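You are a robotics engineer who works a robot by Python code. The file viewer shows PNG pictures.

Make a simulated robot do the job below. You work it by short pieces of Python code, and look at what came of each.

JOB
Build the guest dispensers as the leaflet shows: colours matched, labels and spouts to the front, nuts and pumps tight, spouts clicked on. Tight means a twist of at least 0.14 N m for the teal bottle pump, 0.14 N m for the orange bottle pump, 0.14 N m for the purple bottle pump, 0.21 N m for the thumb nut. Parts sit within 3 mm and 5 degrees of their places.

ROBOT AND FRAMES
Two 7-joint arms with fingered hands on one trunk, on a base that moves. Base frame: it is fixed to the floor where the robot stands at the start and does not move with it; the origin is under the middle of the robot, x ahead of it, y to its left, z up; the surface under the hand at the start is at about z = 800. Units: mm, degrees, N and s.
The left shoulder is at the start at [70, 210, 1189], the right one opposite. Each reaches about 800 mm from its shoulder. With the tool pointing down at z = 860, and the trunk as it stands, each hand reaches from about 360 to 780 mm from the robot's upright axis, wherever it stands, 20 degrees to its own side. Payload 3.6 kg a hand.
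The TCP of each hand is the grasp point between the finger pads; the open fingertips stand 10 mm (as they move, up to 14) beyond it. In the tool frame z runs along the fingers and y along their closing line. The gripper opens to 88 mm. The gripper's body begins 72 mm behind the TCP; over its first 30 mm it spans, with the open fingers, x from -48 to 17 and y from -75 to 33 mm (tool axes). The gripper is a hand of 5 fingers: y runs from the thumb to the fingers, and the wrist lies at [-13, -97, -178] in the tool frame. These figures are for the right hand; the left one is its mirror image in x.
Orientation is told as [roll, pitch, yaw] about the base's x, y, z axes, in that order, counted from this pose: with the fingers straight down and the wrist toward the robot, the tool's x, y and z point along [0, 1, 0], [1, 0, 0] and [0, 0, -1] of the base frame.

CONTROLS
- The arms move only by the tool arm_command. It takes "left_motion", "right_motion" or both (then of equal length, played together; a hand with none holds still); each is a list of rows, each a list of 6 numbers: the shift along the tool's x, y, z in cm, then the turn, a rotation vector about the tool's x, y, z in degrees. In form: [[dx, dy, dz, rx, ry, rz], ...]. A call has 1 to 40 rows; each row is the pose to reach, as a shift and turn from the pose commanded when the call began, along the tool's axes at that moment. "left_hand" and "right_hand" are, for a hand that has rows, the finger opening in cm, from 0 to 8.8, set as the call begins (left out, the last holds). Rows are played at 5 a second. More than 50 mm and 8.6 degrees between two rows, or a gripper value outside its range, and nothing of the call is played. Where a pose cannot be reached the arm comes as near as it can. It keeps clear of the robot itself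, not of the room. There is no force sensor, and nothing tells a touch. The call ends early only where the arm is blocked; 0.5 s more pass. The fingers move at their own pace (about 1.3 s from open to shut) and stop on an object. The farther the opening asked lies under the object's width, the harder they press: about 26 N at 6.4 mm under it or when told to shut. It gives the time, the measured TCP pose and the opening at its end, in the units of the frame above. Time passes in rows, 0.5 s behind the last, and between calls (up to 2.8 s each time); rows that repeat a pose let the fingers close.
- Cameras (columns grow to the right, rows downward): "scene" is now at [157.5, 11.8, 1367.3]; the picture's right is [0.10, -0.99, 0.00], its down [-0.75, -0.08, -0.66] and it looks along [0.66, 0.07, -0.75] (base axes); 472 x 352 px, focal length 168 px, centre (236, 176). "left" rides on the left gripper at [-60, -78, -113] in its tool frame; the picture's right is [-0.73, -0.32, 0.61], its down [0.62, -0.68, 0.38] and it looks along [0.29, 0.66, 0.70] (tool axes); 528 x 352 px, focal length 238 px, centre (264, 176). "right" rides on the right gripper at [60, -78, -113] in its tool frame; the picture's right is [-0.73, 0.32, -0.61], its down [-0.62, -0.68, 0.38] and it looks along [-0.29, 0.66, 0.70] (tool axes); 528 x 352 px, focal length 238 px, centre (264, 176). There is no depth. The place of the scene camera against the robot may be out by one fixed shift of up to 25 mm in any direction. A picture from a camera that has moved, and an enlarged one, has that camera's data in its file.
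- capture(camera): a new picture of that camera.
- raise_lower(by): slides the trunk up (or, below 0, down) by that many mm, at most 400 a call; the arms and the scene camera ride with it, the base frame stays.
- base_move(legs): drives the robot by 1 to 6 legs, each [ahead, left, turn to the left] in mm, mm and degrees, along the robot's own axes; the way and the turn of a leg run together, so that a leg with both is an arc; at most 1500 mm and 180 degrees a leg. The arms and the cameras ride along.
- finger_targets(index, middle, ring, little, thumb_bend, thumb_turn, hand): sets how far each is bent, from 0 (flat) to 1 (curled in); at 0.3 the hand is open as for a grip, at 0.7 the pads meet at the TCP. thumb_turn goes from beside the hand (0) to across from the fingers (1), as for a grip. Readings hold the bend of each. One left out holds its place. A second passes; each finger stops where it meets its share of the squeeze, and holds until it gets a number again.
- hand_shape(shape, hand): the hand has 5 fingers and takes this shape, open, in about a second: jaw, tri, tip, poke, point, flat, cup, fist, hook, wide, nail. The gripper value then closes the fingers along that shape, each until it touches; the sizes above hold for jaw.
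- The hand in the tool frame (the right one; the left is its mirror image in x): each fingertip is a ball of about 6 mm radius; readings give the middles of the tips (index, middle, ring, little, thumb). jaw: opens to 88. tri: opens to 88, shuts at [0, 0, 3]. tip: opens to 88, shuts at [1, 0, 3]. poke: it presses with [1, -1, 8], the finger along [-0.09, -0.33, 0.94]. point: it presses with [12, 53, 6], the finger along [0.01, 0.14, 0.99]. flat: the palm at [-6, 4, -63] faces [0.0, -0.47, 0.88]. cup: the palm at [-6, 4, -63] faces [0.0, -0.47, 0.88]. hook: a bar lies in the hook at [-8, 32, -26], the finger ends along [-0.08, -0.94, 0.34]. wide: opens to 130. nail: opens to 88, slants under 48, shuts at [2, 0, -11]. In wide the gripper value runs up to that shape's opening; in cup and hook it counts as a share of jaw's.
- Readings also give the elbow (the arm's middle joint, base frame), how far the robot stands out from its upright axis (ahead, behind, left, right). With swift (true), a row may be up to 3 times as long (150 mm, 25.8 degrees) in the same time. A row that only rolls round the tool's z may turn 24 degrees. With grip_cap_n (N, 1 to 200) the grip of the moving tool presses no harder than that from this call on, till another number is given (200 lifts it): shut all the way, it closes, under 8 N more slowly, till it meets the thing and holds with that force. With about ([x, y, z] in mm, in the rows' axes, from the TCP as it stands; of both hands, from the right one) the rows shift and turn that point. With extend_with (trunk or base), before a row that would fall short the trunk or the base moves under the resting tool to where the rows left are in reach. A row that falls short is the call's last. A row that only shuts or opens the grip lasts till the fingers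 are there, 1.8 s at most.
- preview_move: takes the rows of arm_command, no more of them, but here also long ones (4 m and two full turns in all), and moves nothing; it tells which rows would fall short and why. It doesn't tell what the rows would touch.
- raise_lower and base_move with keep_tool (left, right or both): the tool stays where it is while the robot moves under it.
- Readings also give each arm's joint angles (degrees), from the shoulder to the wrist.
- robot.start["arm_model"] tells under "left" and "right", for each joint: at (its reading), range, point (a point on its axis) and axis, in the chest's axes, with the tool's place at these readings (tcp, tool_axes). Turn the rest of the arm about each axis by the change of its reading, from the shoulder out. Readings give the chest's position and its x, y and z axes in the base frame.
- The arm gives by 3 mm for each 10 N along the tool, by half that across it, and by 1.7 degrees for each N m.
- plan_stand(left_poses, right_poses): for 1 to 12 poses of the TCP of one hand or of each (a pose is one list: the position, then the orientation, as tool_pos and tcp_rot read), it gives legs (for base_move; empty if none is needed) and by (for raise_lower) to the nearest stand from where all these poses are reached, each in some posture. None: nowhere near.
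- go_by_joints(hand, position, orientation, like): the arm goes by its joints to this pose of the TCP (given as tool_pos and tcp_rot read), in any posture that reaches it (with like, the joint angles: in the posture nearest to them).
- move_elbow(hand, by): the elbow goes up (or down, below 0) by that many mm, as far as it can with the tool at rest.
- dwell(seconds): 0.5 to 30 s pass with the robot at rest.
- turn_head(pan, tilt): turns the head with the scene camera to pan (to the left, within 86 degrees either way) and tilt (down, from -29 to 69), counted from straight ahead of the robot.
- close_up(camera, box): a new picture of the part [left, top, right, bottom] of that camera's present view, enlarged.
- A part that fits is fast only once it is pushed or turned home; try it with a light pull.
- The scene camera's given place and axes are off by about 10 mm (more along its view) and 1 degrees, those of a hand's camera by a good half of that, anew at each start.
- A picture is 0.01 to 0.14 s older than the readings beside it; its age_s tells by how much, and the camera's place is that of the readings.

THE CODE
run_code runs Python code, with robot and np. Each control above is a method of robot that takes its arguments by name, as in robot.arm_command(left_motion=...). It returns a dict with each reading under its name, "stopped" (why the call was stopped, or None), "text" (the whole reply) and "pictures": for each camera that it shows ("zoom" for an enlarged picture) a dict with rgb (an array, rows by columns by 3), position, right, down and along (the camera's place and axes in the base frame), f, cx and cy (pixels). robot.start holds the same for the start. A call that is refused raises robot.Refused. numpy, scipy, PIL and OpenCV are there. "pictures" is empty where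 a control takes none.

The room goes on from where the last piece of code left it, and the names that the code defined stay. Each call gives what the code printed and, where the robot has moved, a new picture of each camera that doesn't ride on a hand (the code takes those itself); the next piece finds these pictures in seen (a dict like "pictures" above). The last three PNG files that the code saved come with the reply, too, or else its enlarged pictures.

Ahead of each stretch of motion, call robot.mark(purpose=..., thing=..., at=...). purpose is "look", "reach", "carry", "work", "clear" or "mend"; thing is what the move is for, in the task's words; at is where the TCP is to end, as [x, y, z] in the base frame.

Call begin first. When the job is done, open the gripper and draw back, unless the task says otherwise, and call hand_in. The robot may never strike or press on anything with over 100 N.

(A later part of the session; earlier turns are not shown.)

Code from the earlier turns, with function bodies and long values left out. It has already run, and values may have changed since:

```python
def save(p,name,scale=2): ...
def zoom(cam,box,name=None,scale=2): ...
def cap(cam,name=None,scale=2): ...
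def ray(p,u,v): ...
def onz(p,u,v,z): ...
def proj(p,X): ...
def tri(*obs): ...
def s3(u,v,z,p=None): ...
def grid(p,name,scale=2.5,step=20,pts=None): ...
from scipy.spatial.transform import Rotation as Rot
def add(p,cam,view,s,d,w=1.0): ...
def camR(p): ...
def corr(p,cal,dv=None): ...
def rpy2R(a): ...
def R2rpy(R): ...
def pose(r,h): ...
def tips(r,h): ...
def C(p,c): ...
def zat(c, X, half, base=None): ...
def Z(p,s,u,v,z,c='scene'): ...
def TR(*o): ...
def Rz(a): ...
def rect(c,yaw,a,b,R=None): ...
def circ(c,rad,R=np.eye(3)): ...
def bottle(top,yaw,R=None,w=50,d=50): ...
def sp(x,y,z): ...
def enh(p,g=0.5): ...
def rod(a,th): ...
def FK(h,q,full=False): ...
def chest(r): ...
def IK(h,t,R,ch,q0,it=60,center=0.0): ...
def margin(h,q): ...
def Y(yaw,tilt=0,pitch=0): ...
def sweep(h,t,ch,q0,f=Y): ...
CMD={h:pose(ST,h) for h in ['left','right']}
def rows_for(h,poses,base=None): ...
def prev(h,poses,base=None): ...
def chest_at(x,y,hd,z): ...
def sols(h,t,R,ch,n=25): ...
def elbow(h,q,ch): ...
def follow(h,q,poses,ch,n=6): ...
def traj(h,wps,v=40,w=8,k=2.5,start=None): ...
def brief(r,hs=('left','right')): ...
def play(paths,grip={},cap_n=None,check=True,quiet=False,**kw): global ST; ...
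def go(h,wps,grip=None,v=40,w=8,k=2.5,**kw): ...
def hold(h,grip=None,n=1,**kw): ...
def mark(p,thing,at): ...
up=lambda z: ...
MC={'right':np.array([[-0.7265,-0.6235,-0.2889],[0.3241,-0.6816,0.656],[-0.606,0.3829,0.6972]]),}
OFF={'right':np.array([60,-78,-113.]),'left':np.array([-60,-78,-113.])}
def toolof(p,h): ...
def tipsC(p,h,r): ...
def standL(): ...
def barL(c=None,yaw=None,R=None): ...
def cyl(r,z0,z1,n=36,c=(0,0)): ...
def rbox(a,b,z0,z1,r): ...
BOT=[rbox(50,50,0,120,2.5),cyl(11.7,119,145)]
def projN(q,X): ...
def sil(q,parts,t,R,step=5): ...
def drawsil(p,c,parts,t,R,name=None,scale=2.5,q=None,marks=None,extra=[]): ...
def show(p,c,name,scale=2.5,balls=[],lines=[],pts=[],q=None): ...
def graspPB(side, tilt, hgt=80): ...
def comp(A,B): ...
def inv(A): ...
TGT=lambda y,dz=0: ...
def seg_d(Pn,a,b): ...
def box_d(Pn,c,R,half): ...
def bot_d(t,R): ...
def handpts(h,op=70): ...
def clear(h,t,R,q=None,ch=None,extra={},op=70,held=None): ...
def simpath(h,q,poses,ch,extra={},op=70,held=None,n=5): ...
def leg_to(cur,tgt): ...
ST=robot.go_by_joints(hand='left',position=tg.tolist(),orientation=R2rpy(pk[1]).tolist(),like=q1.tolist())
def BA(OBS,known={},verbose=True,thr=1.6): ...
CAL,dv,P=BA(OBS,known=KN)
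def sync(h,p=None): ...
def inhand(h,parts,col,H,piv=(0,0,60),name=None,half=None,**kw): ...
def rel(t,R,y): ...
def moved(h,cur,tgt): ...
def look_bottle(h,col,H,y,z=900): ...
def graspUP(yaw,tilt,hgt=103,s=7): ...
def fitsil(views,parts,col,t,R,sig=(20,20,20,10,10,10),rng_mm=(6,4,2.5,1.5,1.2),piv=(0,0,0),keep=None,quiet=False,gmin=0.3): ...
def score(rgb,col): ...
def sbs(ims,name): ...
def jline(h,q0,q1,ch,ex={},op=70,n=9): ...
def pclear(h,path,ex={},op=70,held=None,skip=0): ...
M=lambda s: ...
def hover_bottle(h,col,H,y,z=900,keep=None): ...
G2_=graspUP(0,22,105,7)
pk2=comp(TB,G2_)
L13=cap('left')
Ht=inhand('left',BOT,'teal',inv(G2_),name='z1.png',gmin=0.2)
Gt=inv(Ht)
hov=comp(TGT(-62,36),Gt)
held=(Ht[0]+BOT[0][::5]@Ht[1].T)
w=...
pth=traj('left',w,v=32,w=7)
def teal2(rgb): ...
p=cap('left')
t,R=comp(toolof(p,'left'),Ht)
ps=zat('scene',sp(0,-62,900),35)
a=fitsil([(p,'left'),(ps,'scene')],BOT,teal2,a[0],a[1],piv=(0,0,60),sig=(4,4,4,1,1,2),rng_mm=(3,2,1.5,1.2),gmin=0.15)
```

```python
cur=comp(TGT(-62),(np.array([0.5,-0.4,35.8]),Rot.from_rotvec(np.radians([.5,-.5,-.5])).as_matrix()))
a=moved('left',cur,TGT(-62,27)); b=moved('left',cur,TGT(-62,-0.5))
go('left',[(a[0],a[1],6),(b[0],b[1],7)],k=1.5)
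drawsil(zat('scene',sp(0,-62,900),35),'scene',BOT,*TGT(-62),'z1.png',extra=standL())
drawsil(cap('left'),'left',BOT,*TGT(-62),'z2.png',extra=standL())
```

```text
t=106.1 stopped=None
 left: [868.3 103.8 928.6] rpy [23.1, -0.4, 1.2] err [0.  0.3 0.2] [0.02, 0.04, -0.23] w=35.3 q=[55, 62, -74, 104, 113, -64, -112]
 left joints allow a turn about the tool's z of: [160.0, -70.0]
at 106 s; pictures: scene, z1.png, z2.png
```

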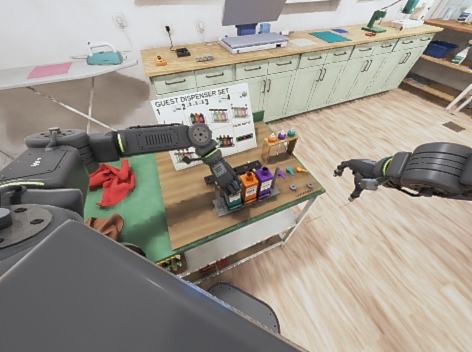

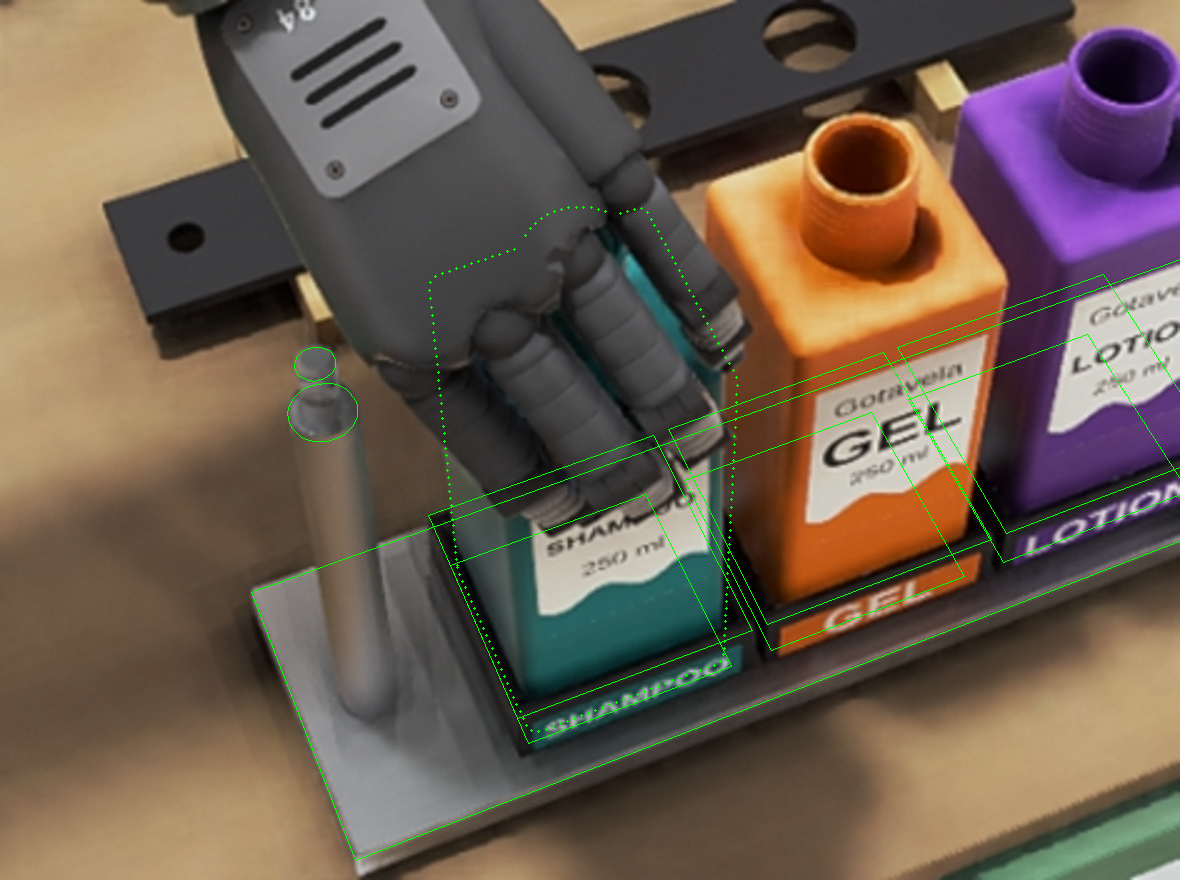

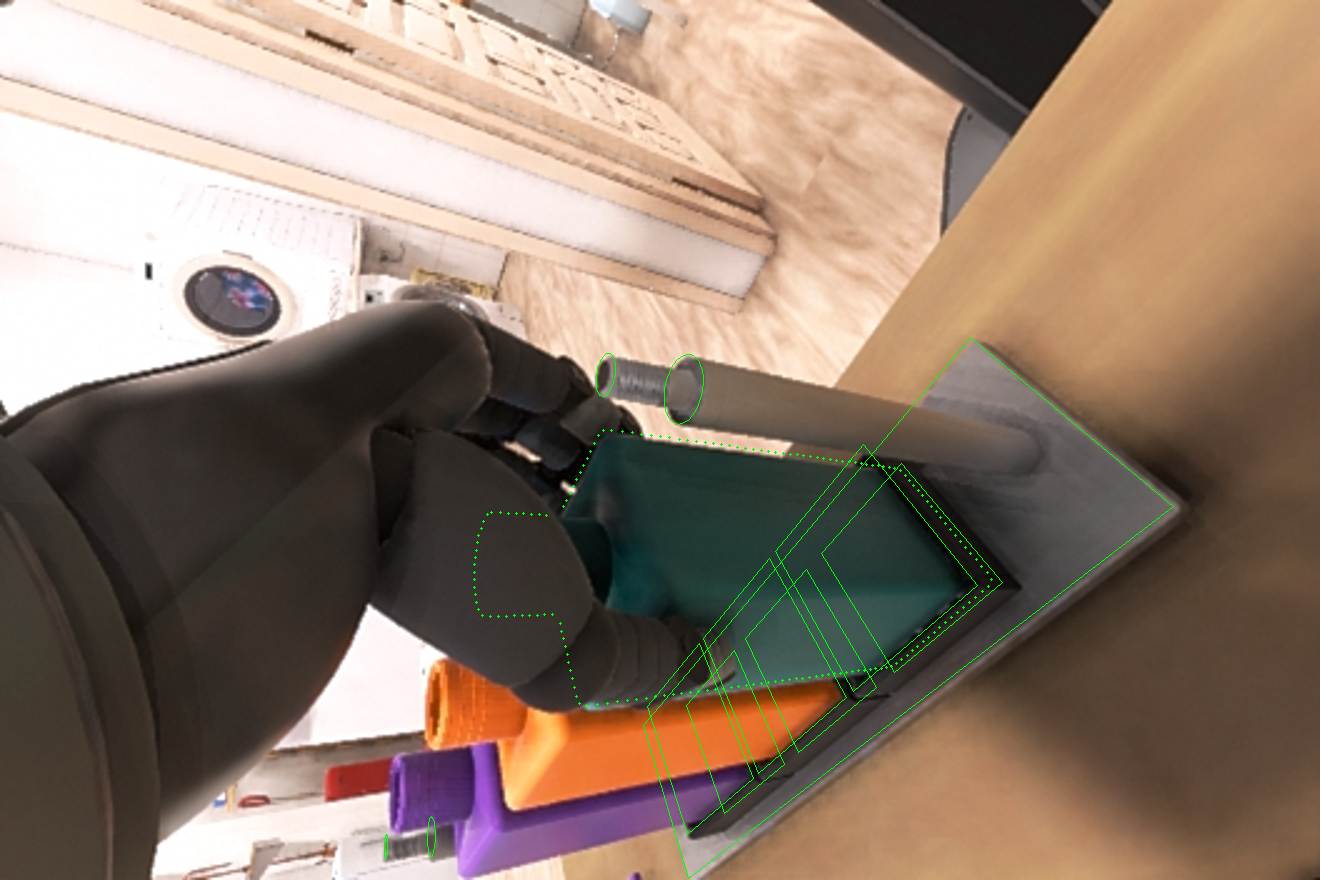

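```python
q0=[100,25,-125,120,-130,65,-70]
for b in [(1285,120,180,1250),(1285,120,180,1320),(1285,40,180,1290),(1330,80,180,1290),(1285,120,180,1400),(1285,-20,170,1290)]:
    ch=chest_at(*b); out=[]
    for y in (-118,0,118):
        q,o=sweep('right',sp(0,y,958),ch,q0); out.append((o[1][0],o[-1][0]))
    e=[round(IK('right',X,Y(180),ch,q0,center=15)[1]) for X in (np.array([914,450,822]),np.array([700,460,940]),np.array([727,170,830]))]
    print(b,out,e)
```

```text
(1285, 120, 180, 1250) [(90, -50), (70, -120), (50, -120)] [0, 0, 0]
(1285, 120, 180, 1320) [(80, -40), (70, -260), (60, -260)] [0, 0, 0]
(1285, 40, 180, 1290) [(80, -120), (60, -260), (40, -50)] [0, 0, 0]
(1330, 80, 180, 1290) [(70, -70), (60, -100), (40, -100)] [0, 0, 0]
(1285, 120, 180, 1400) [(80, -40), (0, -260), (0, 0)] [0, 0, 0]
(1285, -20, 170, 1290) [(70, -110), (50, -130), (30, -110)] [0, 12, 0]
at 106 s; pictures: none, as the robot has not moved
```

```python
import re
def asif(b):
    c,Rc=chest(ST); hd=np.degrees(np.arctan2(Rc[1,0],Rc[0,0])); return comp((c,Rz(hd)),inv(chest_at(*b)))
def rng_prev(h,X,b=None,y0=50,y1=-250,pre=None):
    A=asif(b) if b else (np.zeros(3),np.eye(3))
    ys=list(np.arange(y0,y1-1,-15)); ps=[(X+up(60),Y(180+y0/2))]+[(X,Y(180+y)) for y in ys]
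    tx=prev(h,[comp(A,p) for p in ps]); m=re.search(r'fall short: row ([\d, ]+)\(row \d+: ([^;]*)',tx)
    if not m: return 'all'
    rows=[int(x) for x in m.group(1).replace(',',' ').split()]; return ([int(ys[i-2]) if i>1 else 'pre' for i in rows][:4],m.group(2)[:14])
for b in [(1285,120,180,1250),(1285,120,180,1320),(1285,40,180,1250),(1285,40,180,1320),(1320,60,180,1300),(1285,-20,180,1320),(1285,60,195,1320)]:
    print(b,[rng_prev('right',sp(0,y,958),b) for y in (-118,-62,0,118)])
```

```text
(1285, 120, 180, 1250) [([-70, -85, -100, -115], 'the arm would '), ([-160, -175, -190, -205], 'joint 3, 5 at '), ([-160, -175, -190, -205], 'joint 3, 7 at '), ([-160, -175, -190, -205], 'joint 3, 7 at ')]
(1285, 120, 180, 1320) [([-85, -100, -115, -130], 'joint 2, 6 at '), ([-160, -175, -190, -205], 'joint 3, 5 at '), ([-160, -175, -190, -205], 'joint 3, 7 at '), ([-160, -175, -190, -205], 'joint 3, 7 at ')]
(1285, 40, 180, 1250) [([-160, -175, -190, -205], "the arm can't "), ([-160, -175, -190, -205], 'joint 3, 7 at '), ([-160, -175, -190, -205], 'joint 3, 7 at '), ([50, -160, -175, -190], 'joint 3, 7 at ')]
(1285, 40, 180, 1320) [([-160, -175, -190, -205], 'joint 3, 5 at '), ([-160, -175, -190, -205], 'joint 3, 7 at '), ([-160, -175, -190, -205], 'joint 3, 7 at '), ([-160, -175, -190, -205], 'joint 3, 7 at ')]
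(1320, 60, 180, 1300) [([-115, -130, -145, -160], 'joint 3, 6 at '), ([-160, -175, -190, -205], 'joint 3, 7 at '), ([-160, -175, -190, -205], 'joint 3, 7 at '), ([-160, -175, -190, -205], 'joint 3, 7 at ')]
(1285, -20, 180, 1320) [([-160, -175, -190, -205], 'joint 3, 7 at '), ([-160, -175, -190, -205], 'joint 3, 7 at '), ([-160, -175, -190, -205], 'joint 3, 7 at '), ([50, 35, -160, -175], 'joint 3, 7 at ')]
(1285, 60, 195, 1320) [([-145, -160, -175, -190], 'joint 3, 7 at '), ([20, -145, -160, -175], 'joint 5 at its'), ([5, -10, -25, -145], 'joint 5 at its'), ([5, -10, -25, -40], 'joint 3, 5 at ')]
at 106 s; pictures: scene
```

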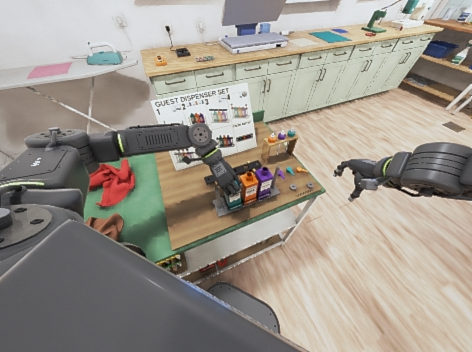

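```python
def camq(h,t,R):
    Rc=R@MC[h]; return dict(position=t+R@OFF[h],right=Rc[:,0],down=Rc[:,1],along=Rc[:,2],f=238.1,cx=264,cy=176)
chF=chest_at(1285,45,180,1310)
tg_=np.array([sp(0,-118,955),sp(0,118,955),sp(0,0,1080),sp(0,0,830)])
for camp in [(1040,-170,1050)]:
  for psi in (120,135,150):
    for pit in (0,-15,-30):
        R=Y(psi,0,pit); t=np.array(camp)-R@OFF['left']; q,e=IK('left',t,R,chF,[60,50,-70,120,100,-60,0],center=15)
        print(psi,pit,np.round(t),np.round(projN(camq('left',t,R),tg_)).astype(int).tolist(),round(e),np.round(q).astype(int).tolist(),np.round(elbow('left',q,chF)))
```

```text
120 0 [ 949. -132.  937.] [[211, 54], [235, -50], [130, -128], [279, 62]] 0 [34, 72, -72, 129, 54, -36, 0] [1144. -448. 1216.]
120 -15 [ 936. -109.  961.] [[260, 106], [289, 24], [212, -24], [323, 114]] 0 [29, 74, -69, 129, 58, -19, -6] [1157. -453. 1221.]
120 -30 [926. -93. 991.] [[302, 154], [334, 81], [267, 44], [367, 165]] 0 [47, 77, -92, 128, 57, 4, -5] [1147. -456. 1243.]
135 0 [ 942. -157.  937.] [[259, -3], [309, -135], [201, -258], [332, 16]] 0 [31, 76, -71, 131, 38, -36, 24] [1158. -455. 1228.]
135 -15 [ 924. -138.  961.] [[308, 59], [357, -42], [274, -109], [377, 74]] 0 [21, 78, -64, 131, 20, -20, 37] [1173. -458. 1230.]
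135 -30 [ 910. -125.  991.] [[352, 112], [402, 25], [325, -21], [427, 128]] 0 [-11, 73, -31, 131, 7, -8, 43] [1213. -452. 1201.]
150 0 [ 942. -183.  937.] [[326, -68], [431, -262], [321, -491], [407, -34]] 0 [27, 79, -71, 134, 22, -39, 48] [1170. -460. 1240.]
150 -15 [ 919. -170.  961.] [[372, 6], [467, -139], [370, -244], [455, 30]] 0 [17, 81, -64, 134, -5, -29, 69] [1183. -463. 1243.]
150 -30 [ 903. -160.  991.] [[419, 64], [512, -59], [412, -119], [516, 85]] 0 [-5, 80, -44, 134, -41, -25, 98] [1203. -462. 1234.]
at 106 s; pictures: none, as the robot has not moved
```

```python
t,R=CMD['left']
mark('clear','teal bottle',t+[0,-12,80])
play({'left':[CMD['left']]*2+traj('left',[(t+[0,-4,40],R,18),(t+[0,-14,80],Rz(12)@R,25)],k=2)},{'left':70})
BT=zat('scene',sp(0,0,900),50)
mark('reach','bar',[727,171,830])
ST=robot.raise_lower(by=58)
c=(np.array(ST['chest position'][:2])+np.array(ST['robot x, y, heading'][:2]))/2
lg=leg_to(np.r_[c,ST['robot x, y, heading'][2]],[1287,45,180]); print(lg)
ST=robot.base_move(legs=[lg])
ST=robot.turn_head(pan=-12,tilt=52)
for h in CMD: CMD[h]=pose(ST,h)
brief(ST); print(ST['robot x, y, heading'],ST['chest position'])
B7=zat('scene',sp(-50,0,890),55); show(B7,'scene','z1.png',lines=standL()[4:]+[standL()[0]]+barL()+[circ(sp(0,y,968.3),11.7) for y in (-62,0,62)])
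R8=cap('right'); show(R8,'right','z2.png',lines=barL())
```

```text
t=109.4 stopped=None
 left: [ 869.7   91.4 1005.7] rpy [23.2, -0.4, 13.6] err [ 1.4  1.9 -2.7] [0.11, 0.06, 0.17] w=71.4 q=[59, 71, -68, 117, 113, -61, -94]
 left joints allow a turn about the tool's z of: [170.0, -50.0]
[55.768960269417484, -106.79897032543471, 46.0]
t=114.6 stopped=None
 left: [ 873.  -150.6 1064.5] rpy [23.3, -0.4, 60.0] err [0. 0. 0.] [0.0, 0.0, 0.0] w=71.4 q=[59, 71, -69, 117, 114, -60, -94]
 right: [ 783.2  175.5 1086.6] rpy [0.0, 0.4, -152.5] err [0. 0. 0.] [0.0, 0.0, 0.0] w=67.8 q=[114, 47, -127, 120, -120, 41, -119]
[1283.1, 45.2, -179.6] [1282.2, 46.4, 1310.7]
at 115 s; pictures: scene, z1.png, z2.png
```

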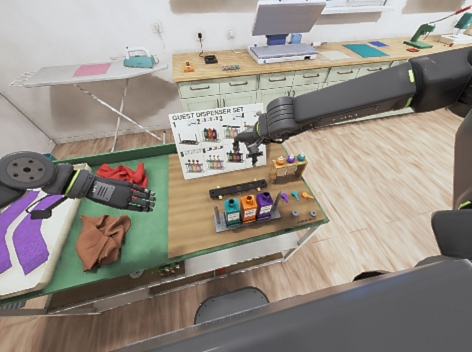

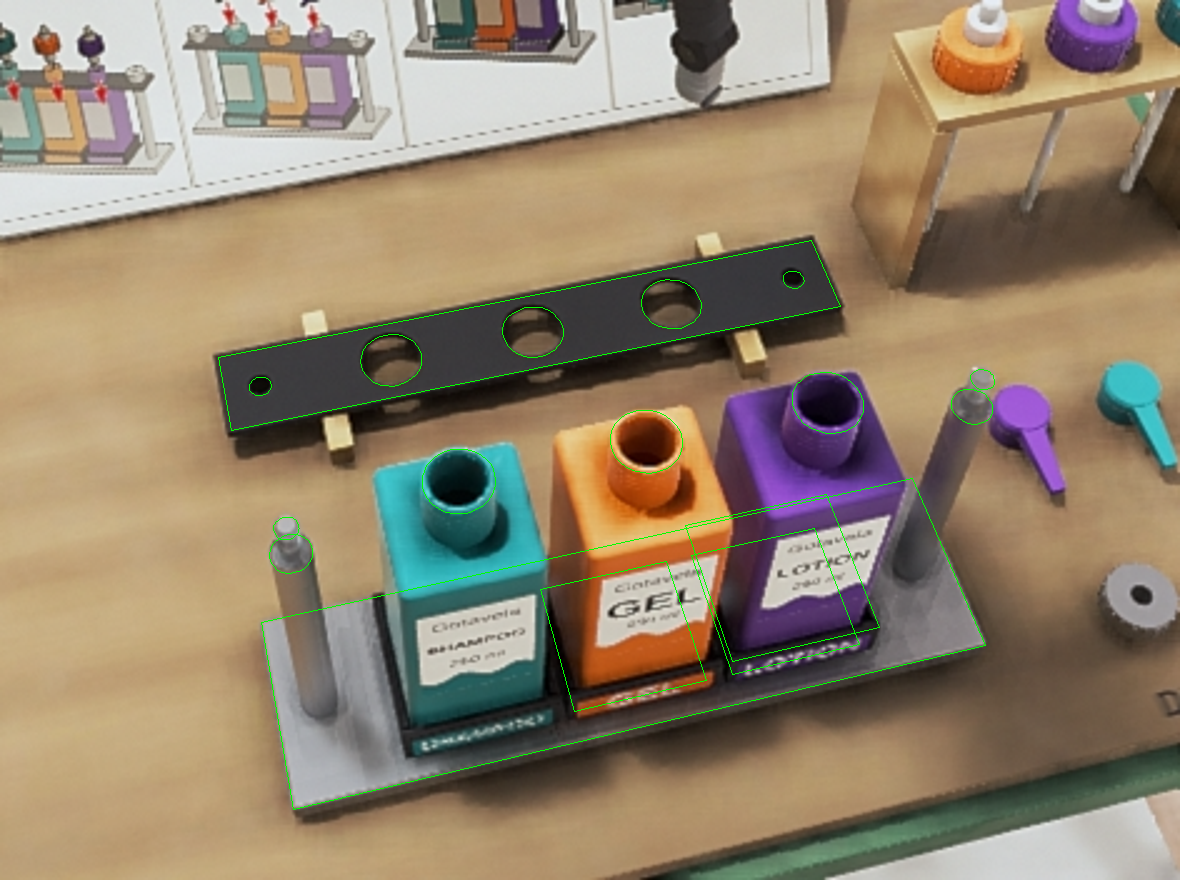

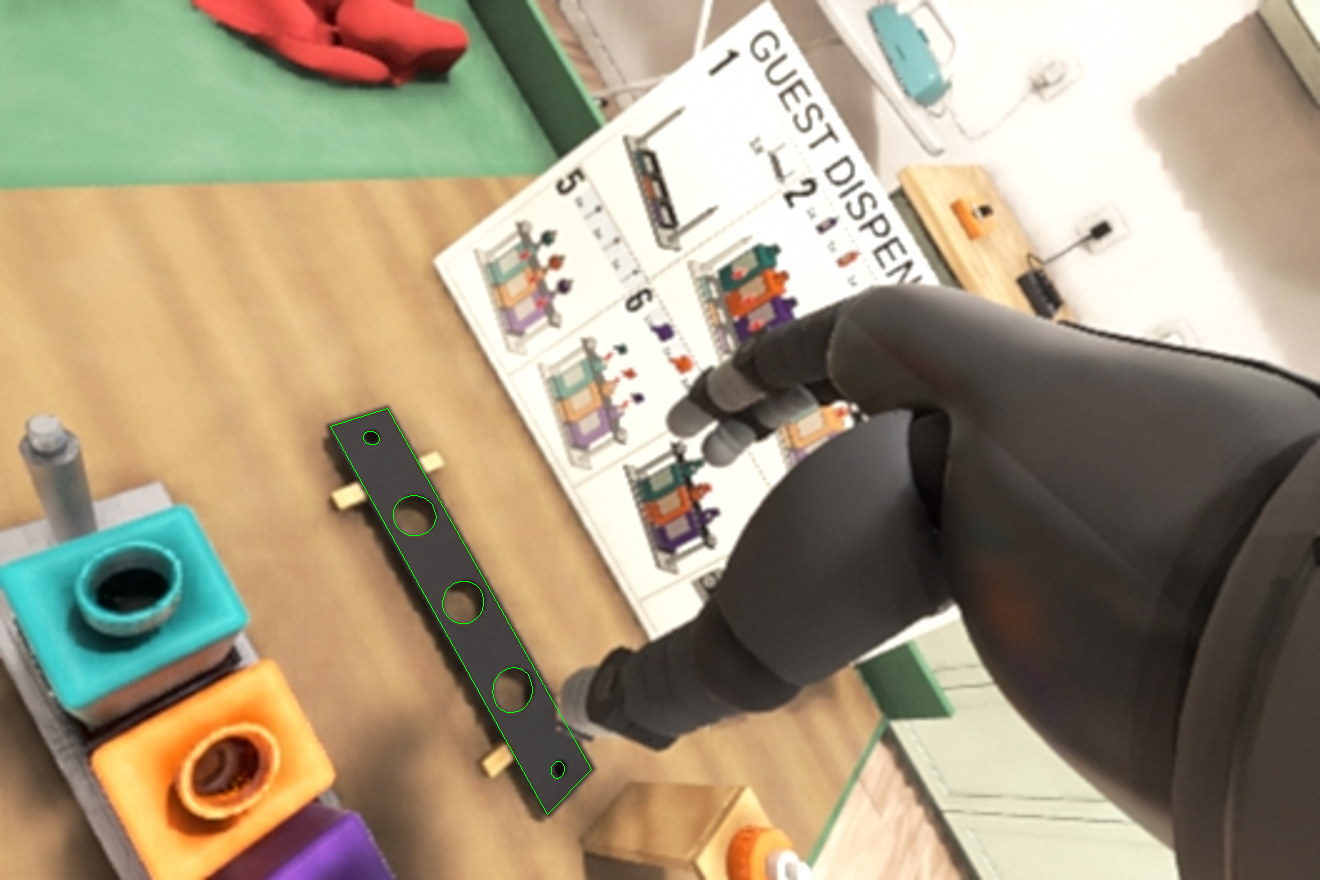

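```python
BARC=(P['hL']+P['hR'])/2; BY=float(np.degrees(np.arctan2(P['hL'][0]-P['hR'][0],P['hR'][1]-P['hL'][1]))); print(BARC,BY)
EX={'p':bot_d(*TGT(62)),'o':bot_d(*TGT(0)),'t':bot_d(*TGT(-62))}
gb=(np.r_[BARC[:2],827.3],Y(180+BY,0,8)); print(clear('right',*gb,extra=EX,op=56))
Rl=Y(130,0,-30); park=(np.array([1060,-215,1050])-Rl@OFF['left'],Rl); print(park[0])
sync('left');sync('right',R8)
pr=traj('right',[(gb[0]+[5,0,130],gb[1]),(gb[0]+[0,0,45],gb[1],22)]); pl_=traj('left',[park])
play({'right':pr,'left':pl_},{'right':56})
R9=cap('right'); show(R9,'right','z1.png',lines=barL(),balls=[(x,5) for x in tips(ST,'right')])
L14=cap('left'); show(L14,'left','z2.png',lines=[standL()[0]])
show(zat('scene',sp(-50,0,930),60),'scene','z3.png')
print(ST['right_elbow'])
```

```text
[726.8 170.7 830.8] 1.5672678629609413
(3, 'table')
[ 934.3 -158.5  991.1]
t=117.8 stopped=None
 right: [727.  170.2 873.4] rpy [0.1, 8.3, -178.5] err [ 0.2 -0.5  1.1] [-0.09, -0.3, -0.08] w=53.6 q=[80, 27, -123, 83, -134, 43, -94]
 left: [ 934.9 -161.1  988.5] rpy [0.1, -29.9, 130.0] err [ 0.6 -2.6 -2.6] [-0.13, 0.0, 0.05] w=71.4 q=[-36, 78, -8, 129, 165, -5, -116]
 left joints allow a turn about the tool's z of: [220.0, -60.0]
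 right joints allow a turn about the tool's z of: [90.0, -30.0]
[936.6, 372.0, 1247.8]
at 118 s; pictures: scene, z1.png, z2.png, z3.png
```

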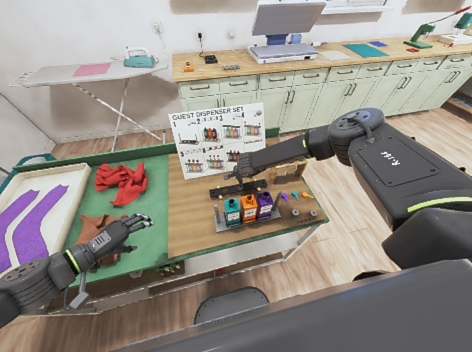

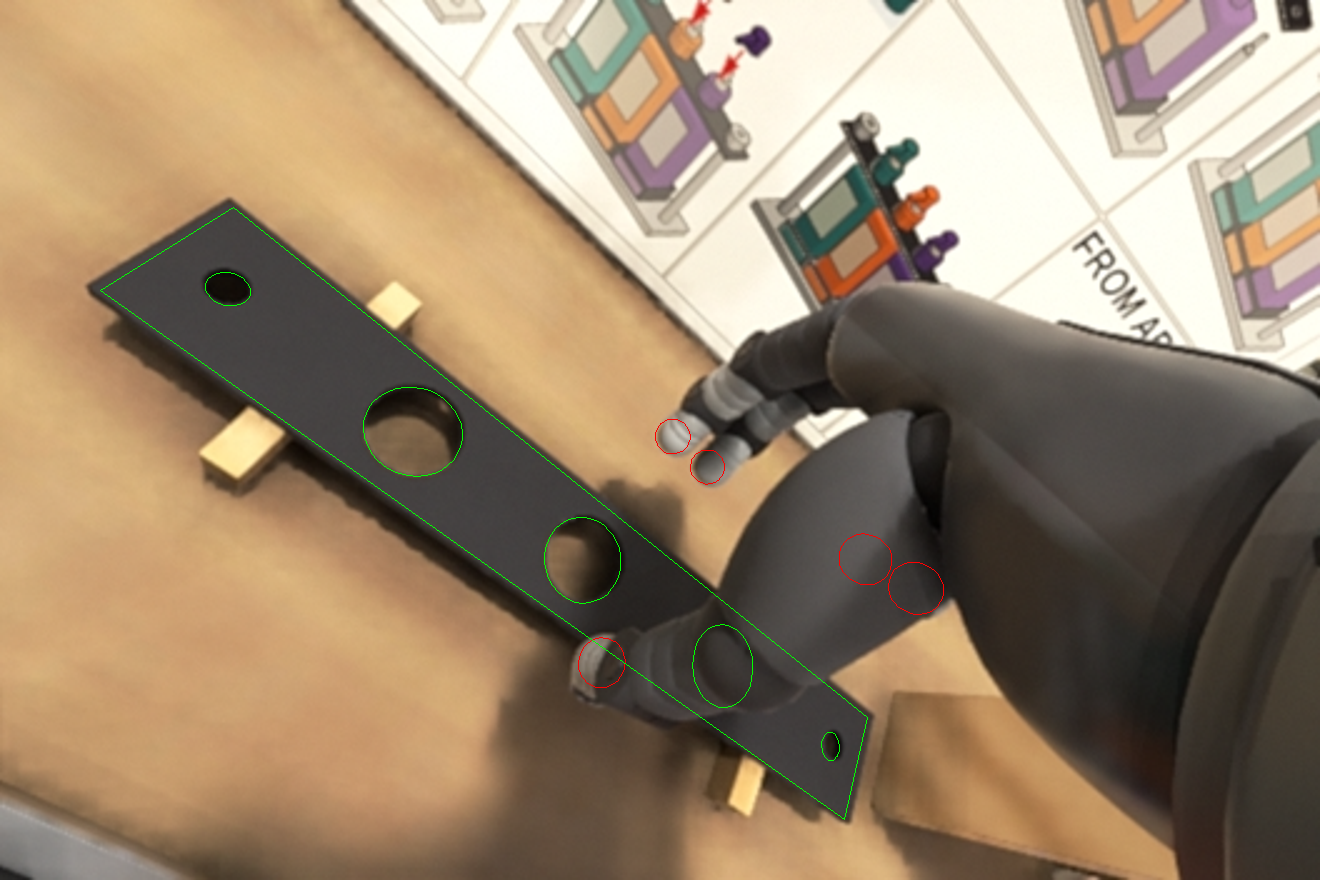

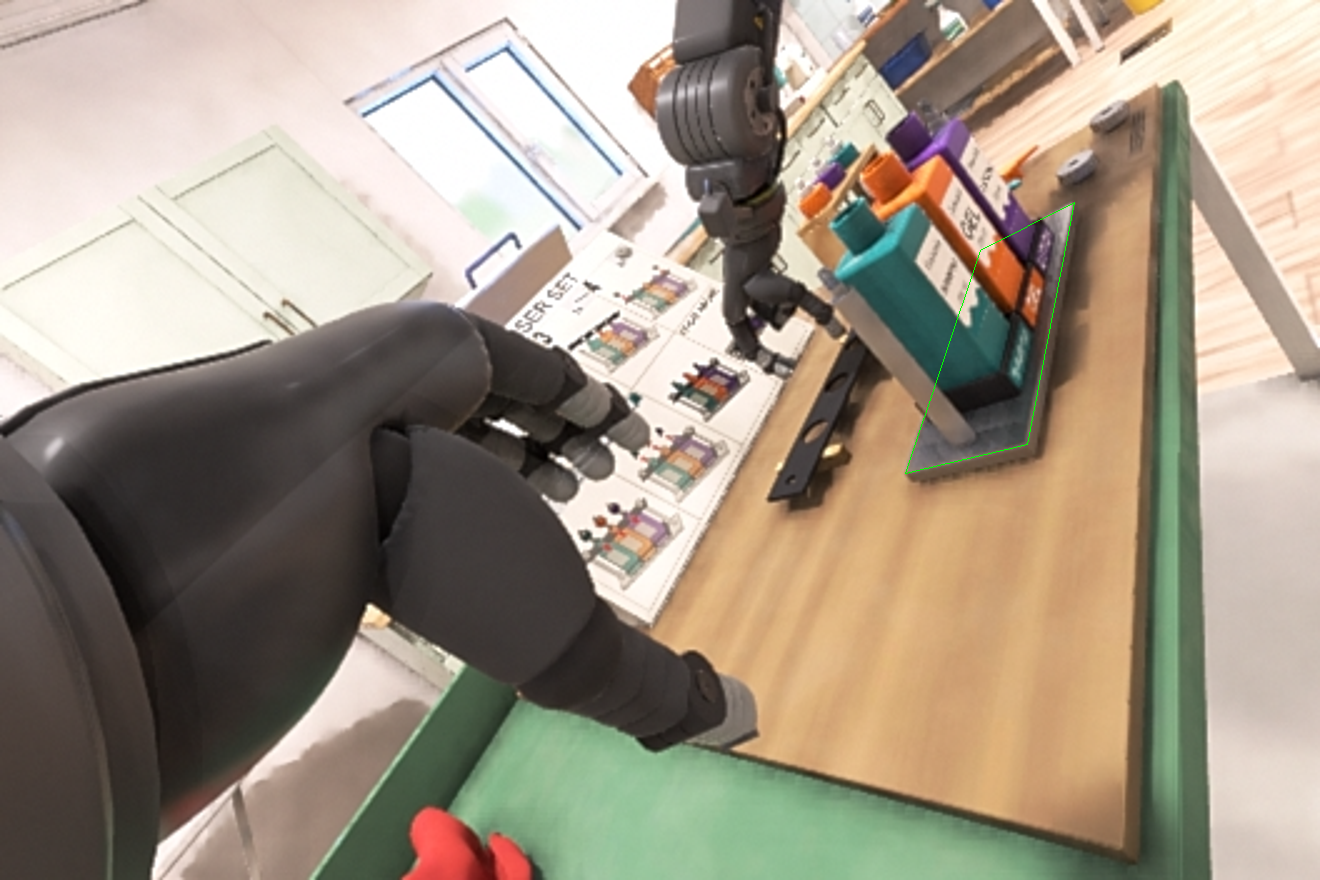

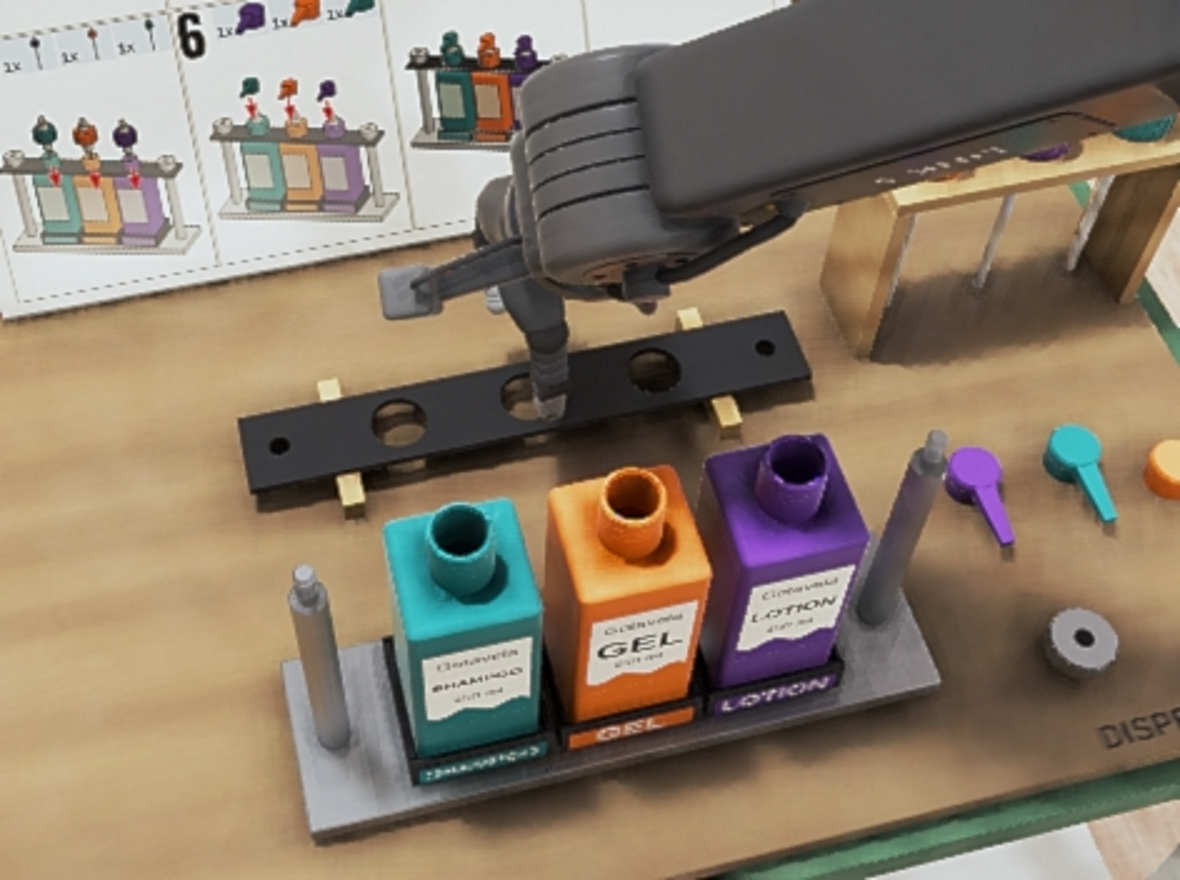

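```python
print(sync('right',R9))
mark('reach','bar',gb[0])
go('right',[(gb[0],gb[1])],v=10,k=2)
print(tips(ST,'right')[[0,1,4]])
def barL(c=None,yaw=None,R=None):
    if c is None: c=BARC; yaw=BY
    R=Rz(yaw) if R is None else R
    return [rect(c,0,40,270,R)]+[circ(c+R@[0,y,0],13 if abs(y)<100 else 4.6,R) for y in (-118,-62,0,62,118)]
show(zat('right',gb[0],90),'right','z1.png',lines=barL(),balls=[(x,5) for x in tips(ST,'right')])
show(zat('left',gb[0]+up(60),60),'left','z2.png')
```

```text
[-0.  -0.6  1.3]
t=119.6 stopped=None
 right: [727.1 170.4 826.4] rpy [0.0, 7.7, -178.5] err [ 0.3 -0.3 -0.9] [-0.01, 0.3, -0.07] w=53.7 q=[74, 24, -123, 75, -137, 39, -93]
 right joints allow a turn about the tool's z of: [80.0, -30.0]
[[694.9 162.6 818.6]
 [694.7 176.7 818.9]
 [761.  171.  829.7]]
at 120 s; pictures: scene, z1.png, z2.png
```

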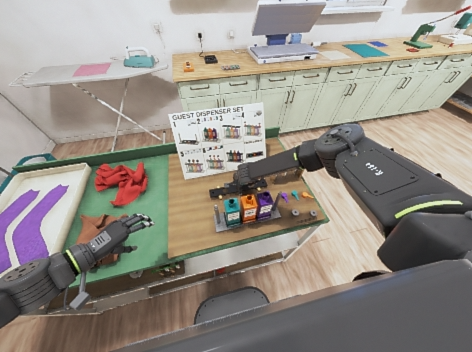

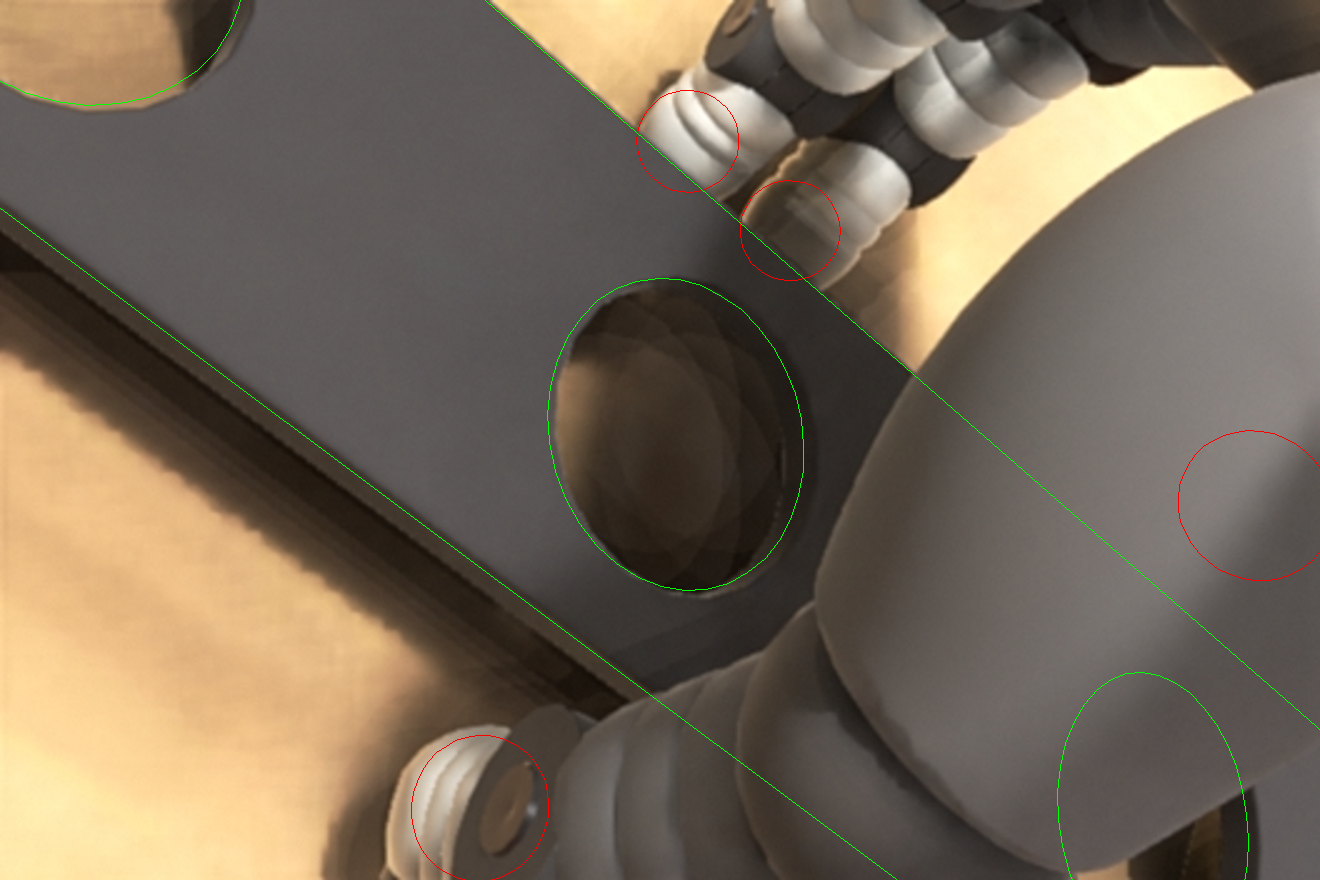

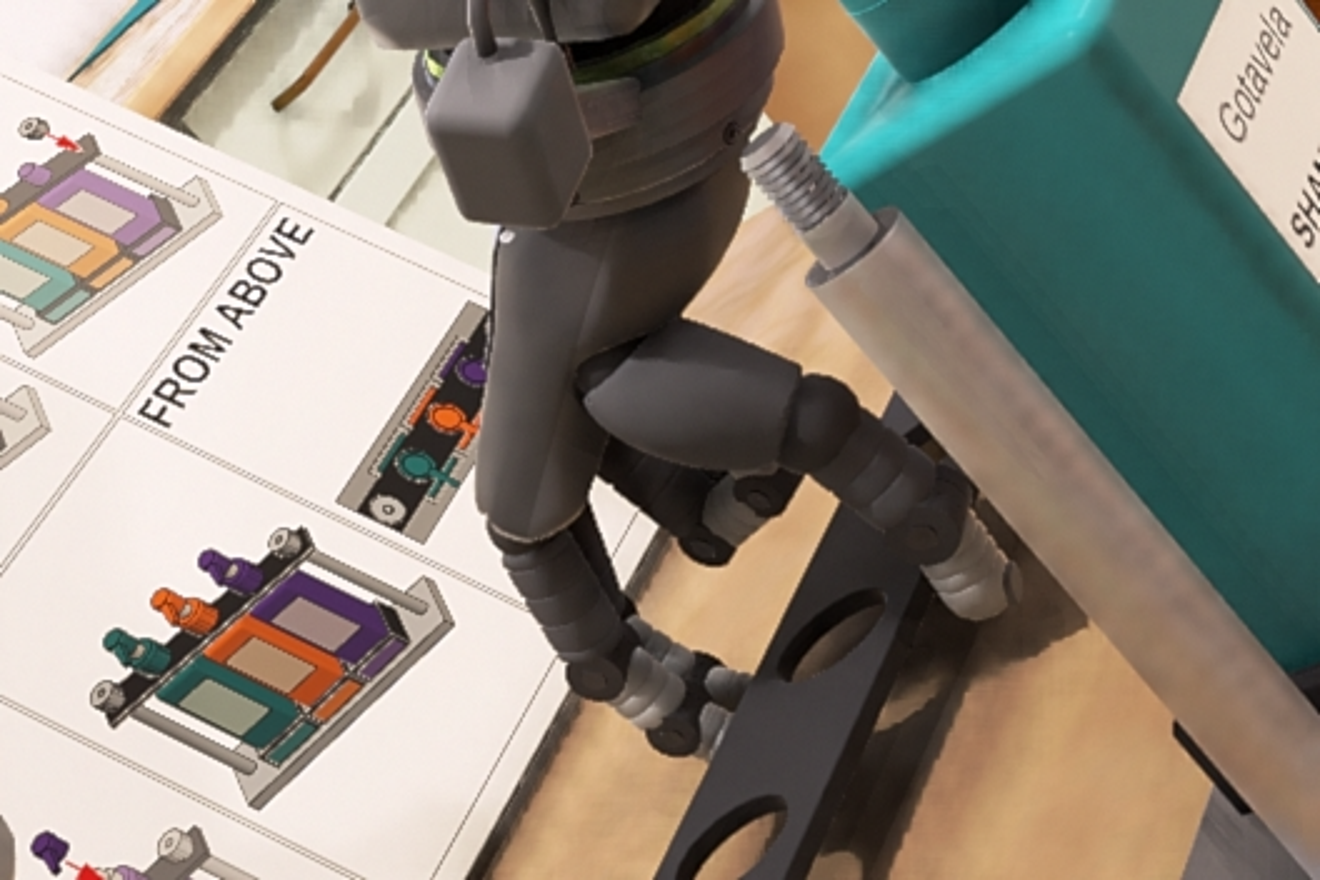

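```python
play({'right':[(gb[0]+[0,0,-0.3],gb[1])]*5},{'right':0},cap_n=20,quiet=True); print(ST['right_fingertips'],ST['right_gripper_width'])
mark('carry','bar',sp(0,0,950))
go('right',[(gb[0]+up(12),gb[1])],v=6,k=1.5); print(ST['right_fingertips'])
R10=cap('right'); show(R10,'right','z1.png',lines=barL(BARC+up(12),BY))
B8=zat('scene',BARC,42); show(B8,'scene','z2.png',lines=barL(BARC+up(12),BY))
B9=zat('left',BARC+[0,-40,20],60); show(B9,'left','z3.png',lines=barL(BARC+up(12),BY))
```

```text
[[5.8, 11.8, 1.1], [-8.5, 3.4, 0.1], [-21.2, -5.4, -53.3], [-29.5, -7.3, -57.5], [0.5, -10.9, 0.5]] 16.3
t=123.2 stopped=None
 right: [728.4 170.3 837.4] rpy [-0.1, 7.8, -178.5] err [ 1.6 -0.4 -1.9] [0.09, 0.2, -0.05] w=10.9 q=[75, 25, -123, 77, -137, 40, -93]
 right joints allow a turn about the tool's z of: [80.0, -30.0]
[[7.2, 7.2, 1.6], [-8.5, 3.4, 0.1], [-20.7, -3.8, -54.7], [-30.5, -5.4, -58.5], [-0.6, -8.3, 0.5]]
at 123 s; pictures: scene, z1.png, z2.png, z3.png
```

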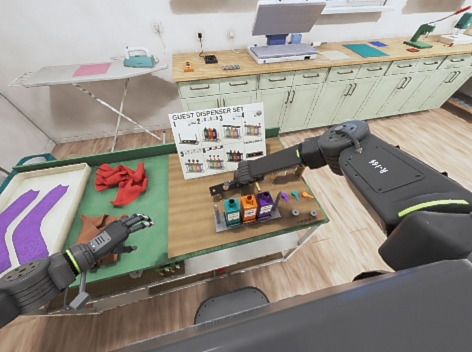

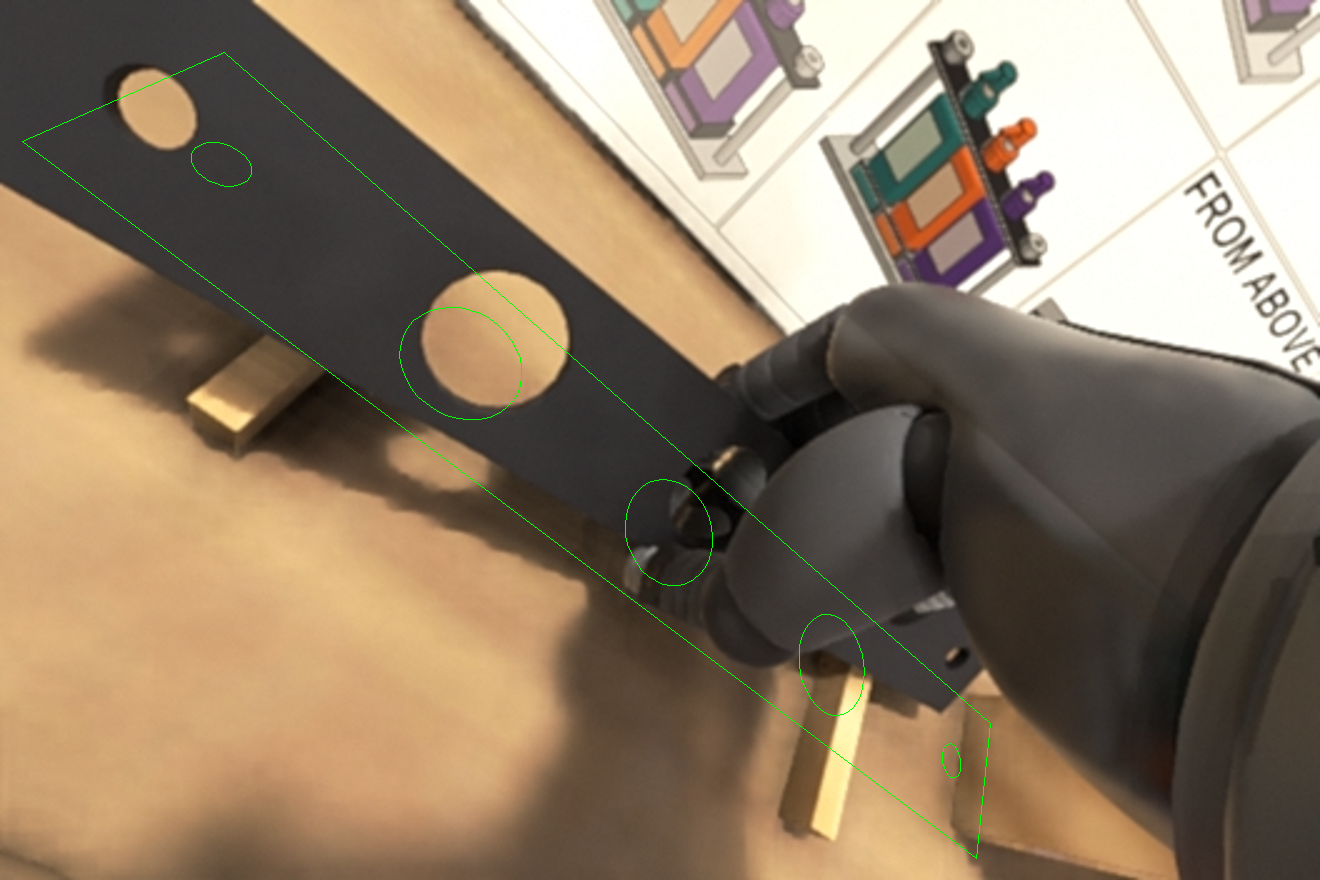

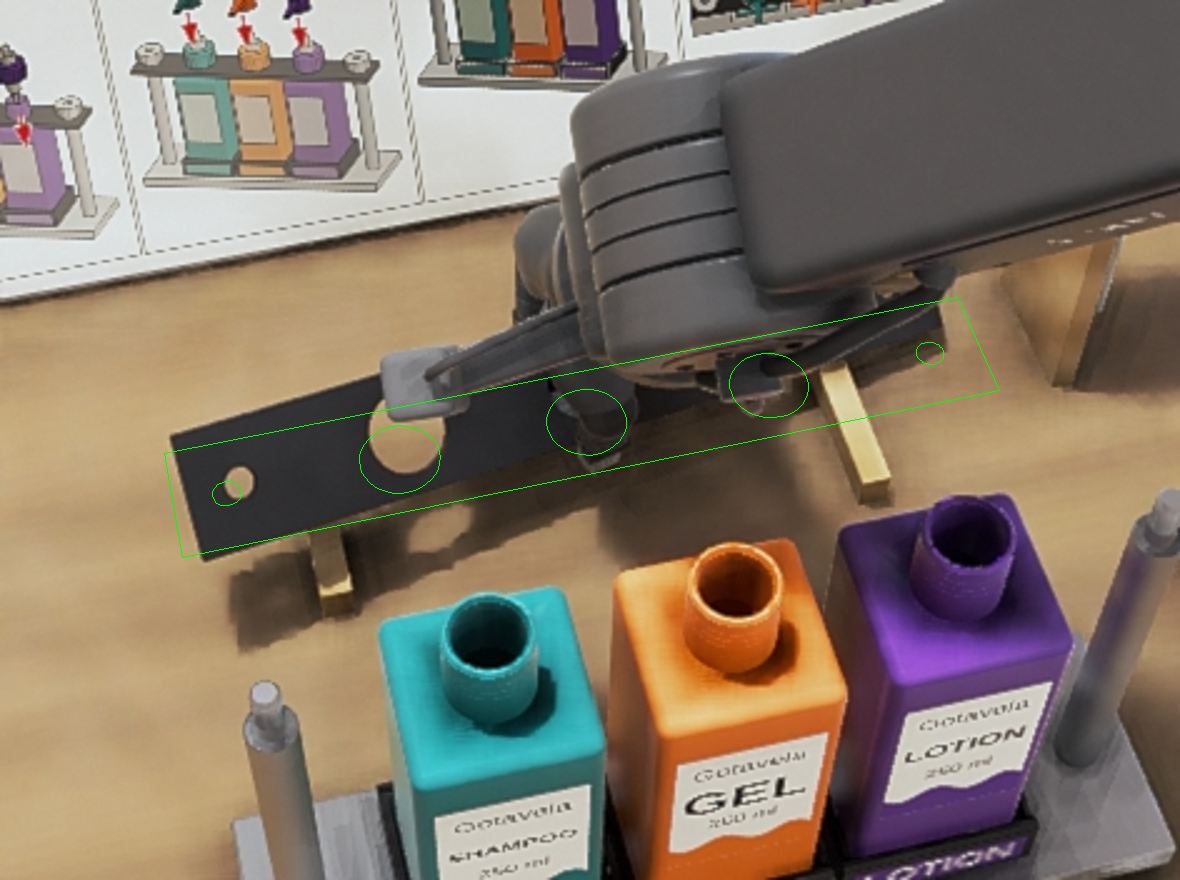

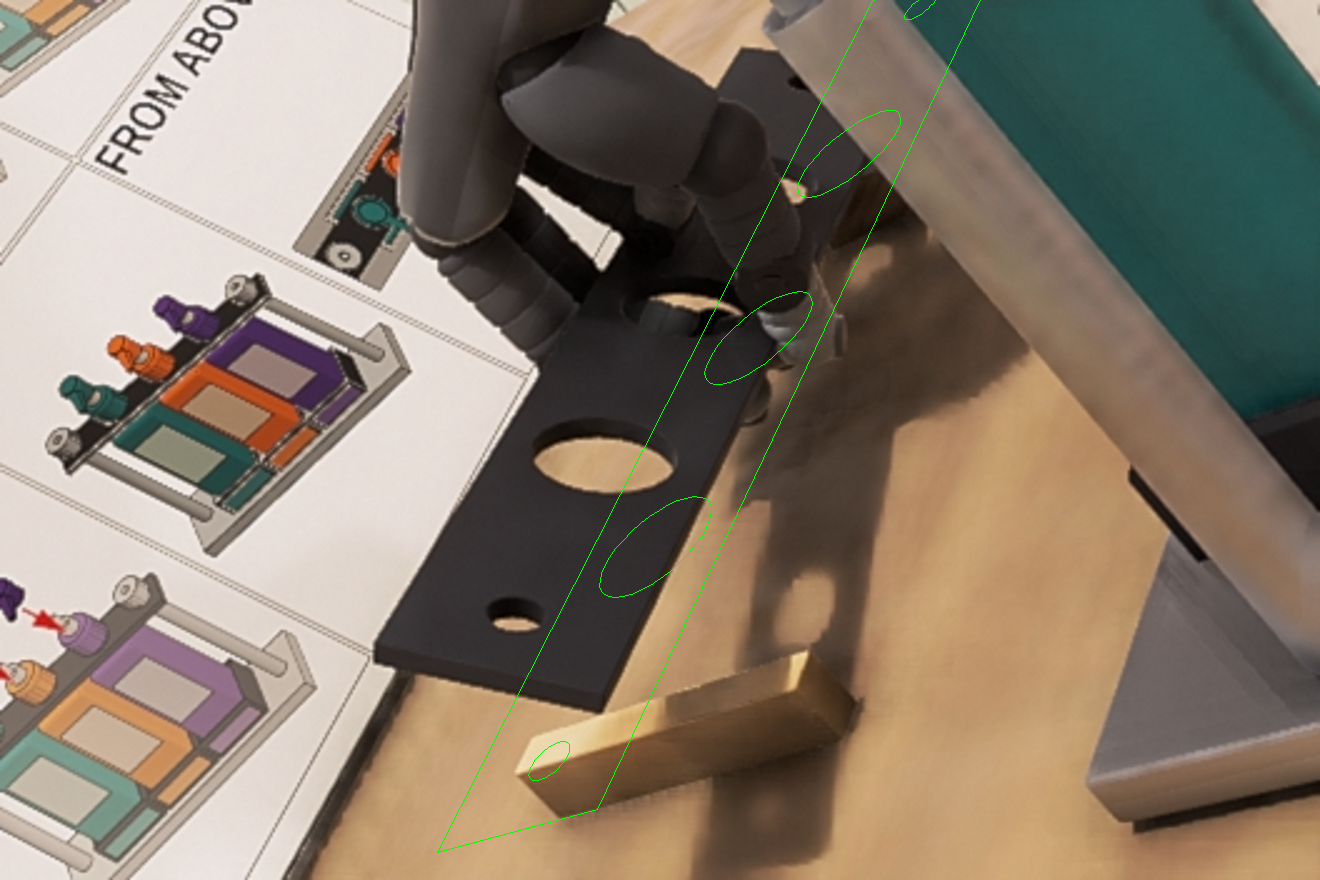

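```python
mark('mend','bar',gb[0])
go('right',[(gb[0]+up(1),gb[1])],v=6,k=1.5,quiet=True)
hold('right',grip=30,n=2,quiet=True)
hold('right',grip=60,n=2)
R10=cap('right'); show(R10,'right','z1.png',lines=barL())
B8=zat('scene',BARC,42); show(B8,'scene','z2.png',lines=barL())
B9=zat('left',BARC+[0,-40,20],60); show(B9,'left','z3.png',lines=barL())
```

```text
t=127.5 stopped=None
 right: [729.7 170.4 827. ] rpy [-0.1, 7.8, -178.4] err [ 2.9 -0.3 -1.3] [0.09, 0.2, 0.05] w=60.1 q=[74, 24, -123, 75, -137, 39, -93]
 right joints allow a turn about the tool's z of: [80.0, -30.0]
at 128 s; pictures: scene, z1.png, z2.png, z3.png
```

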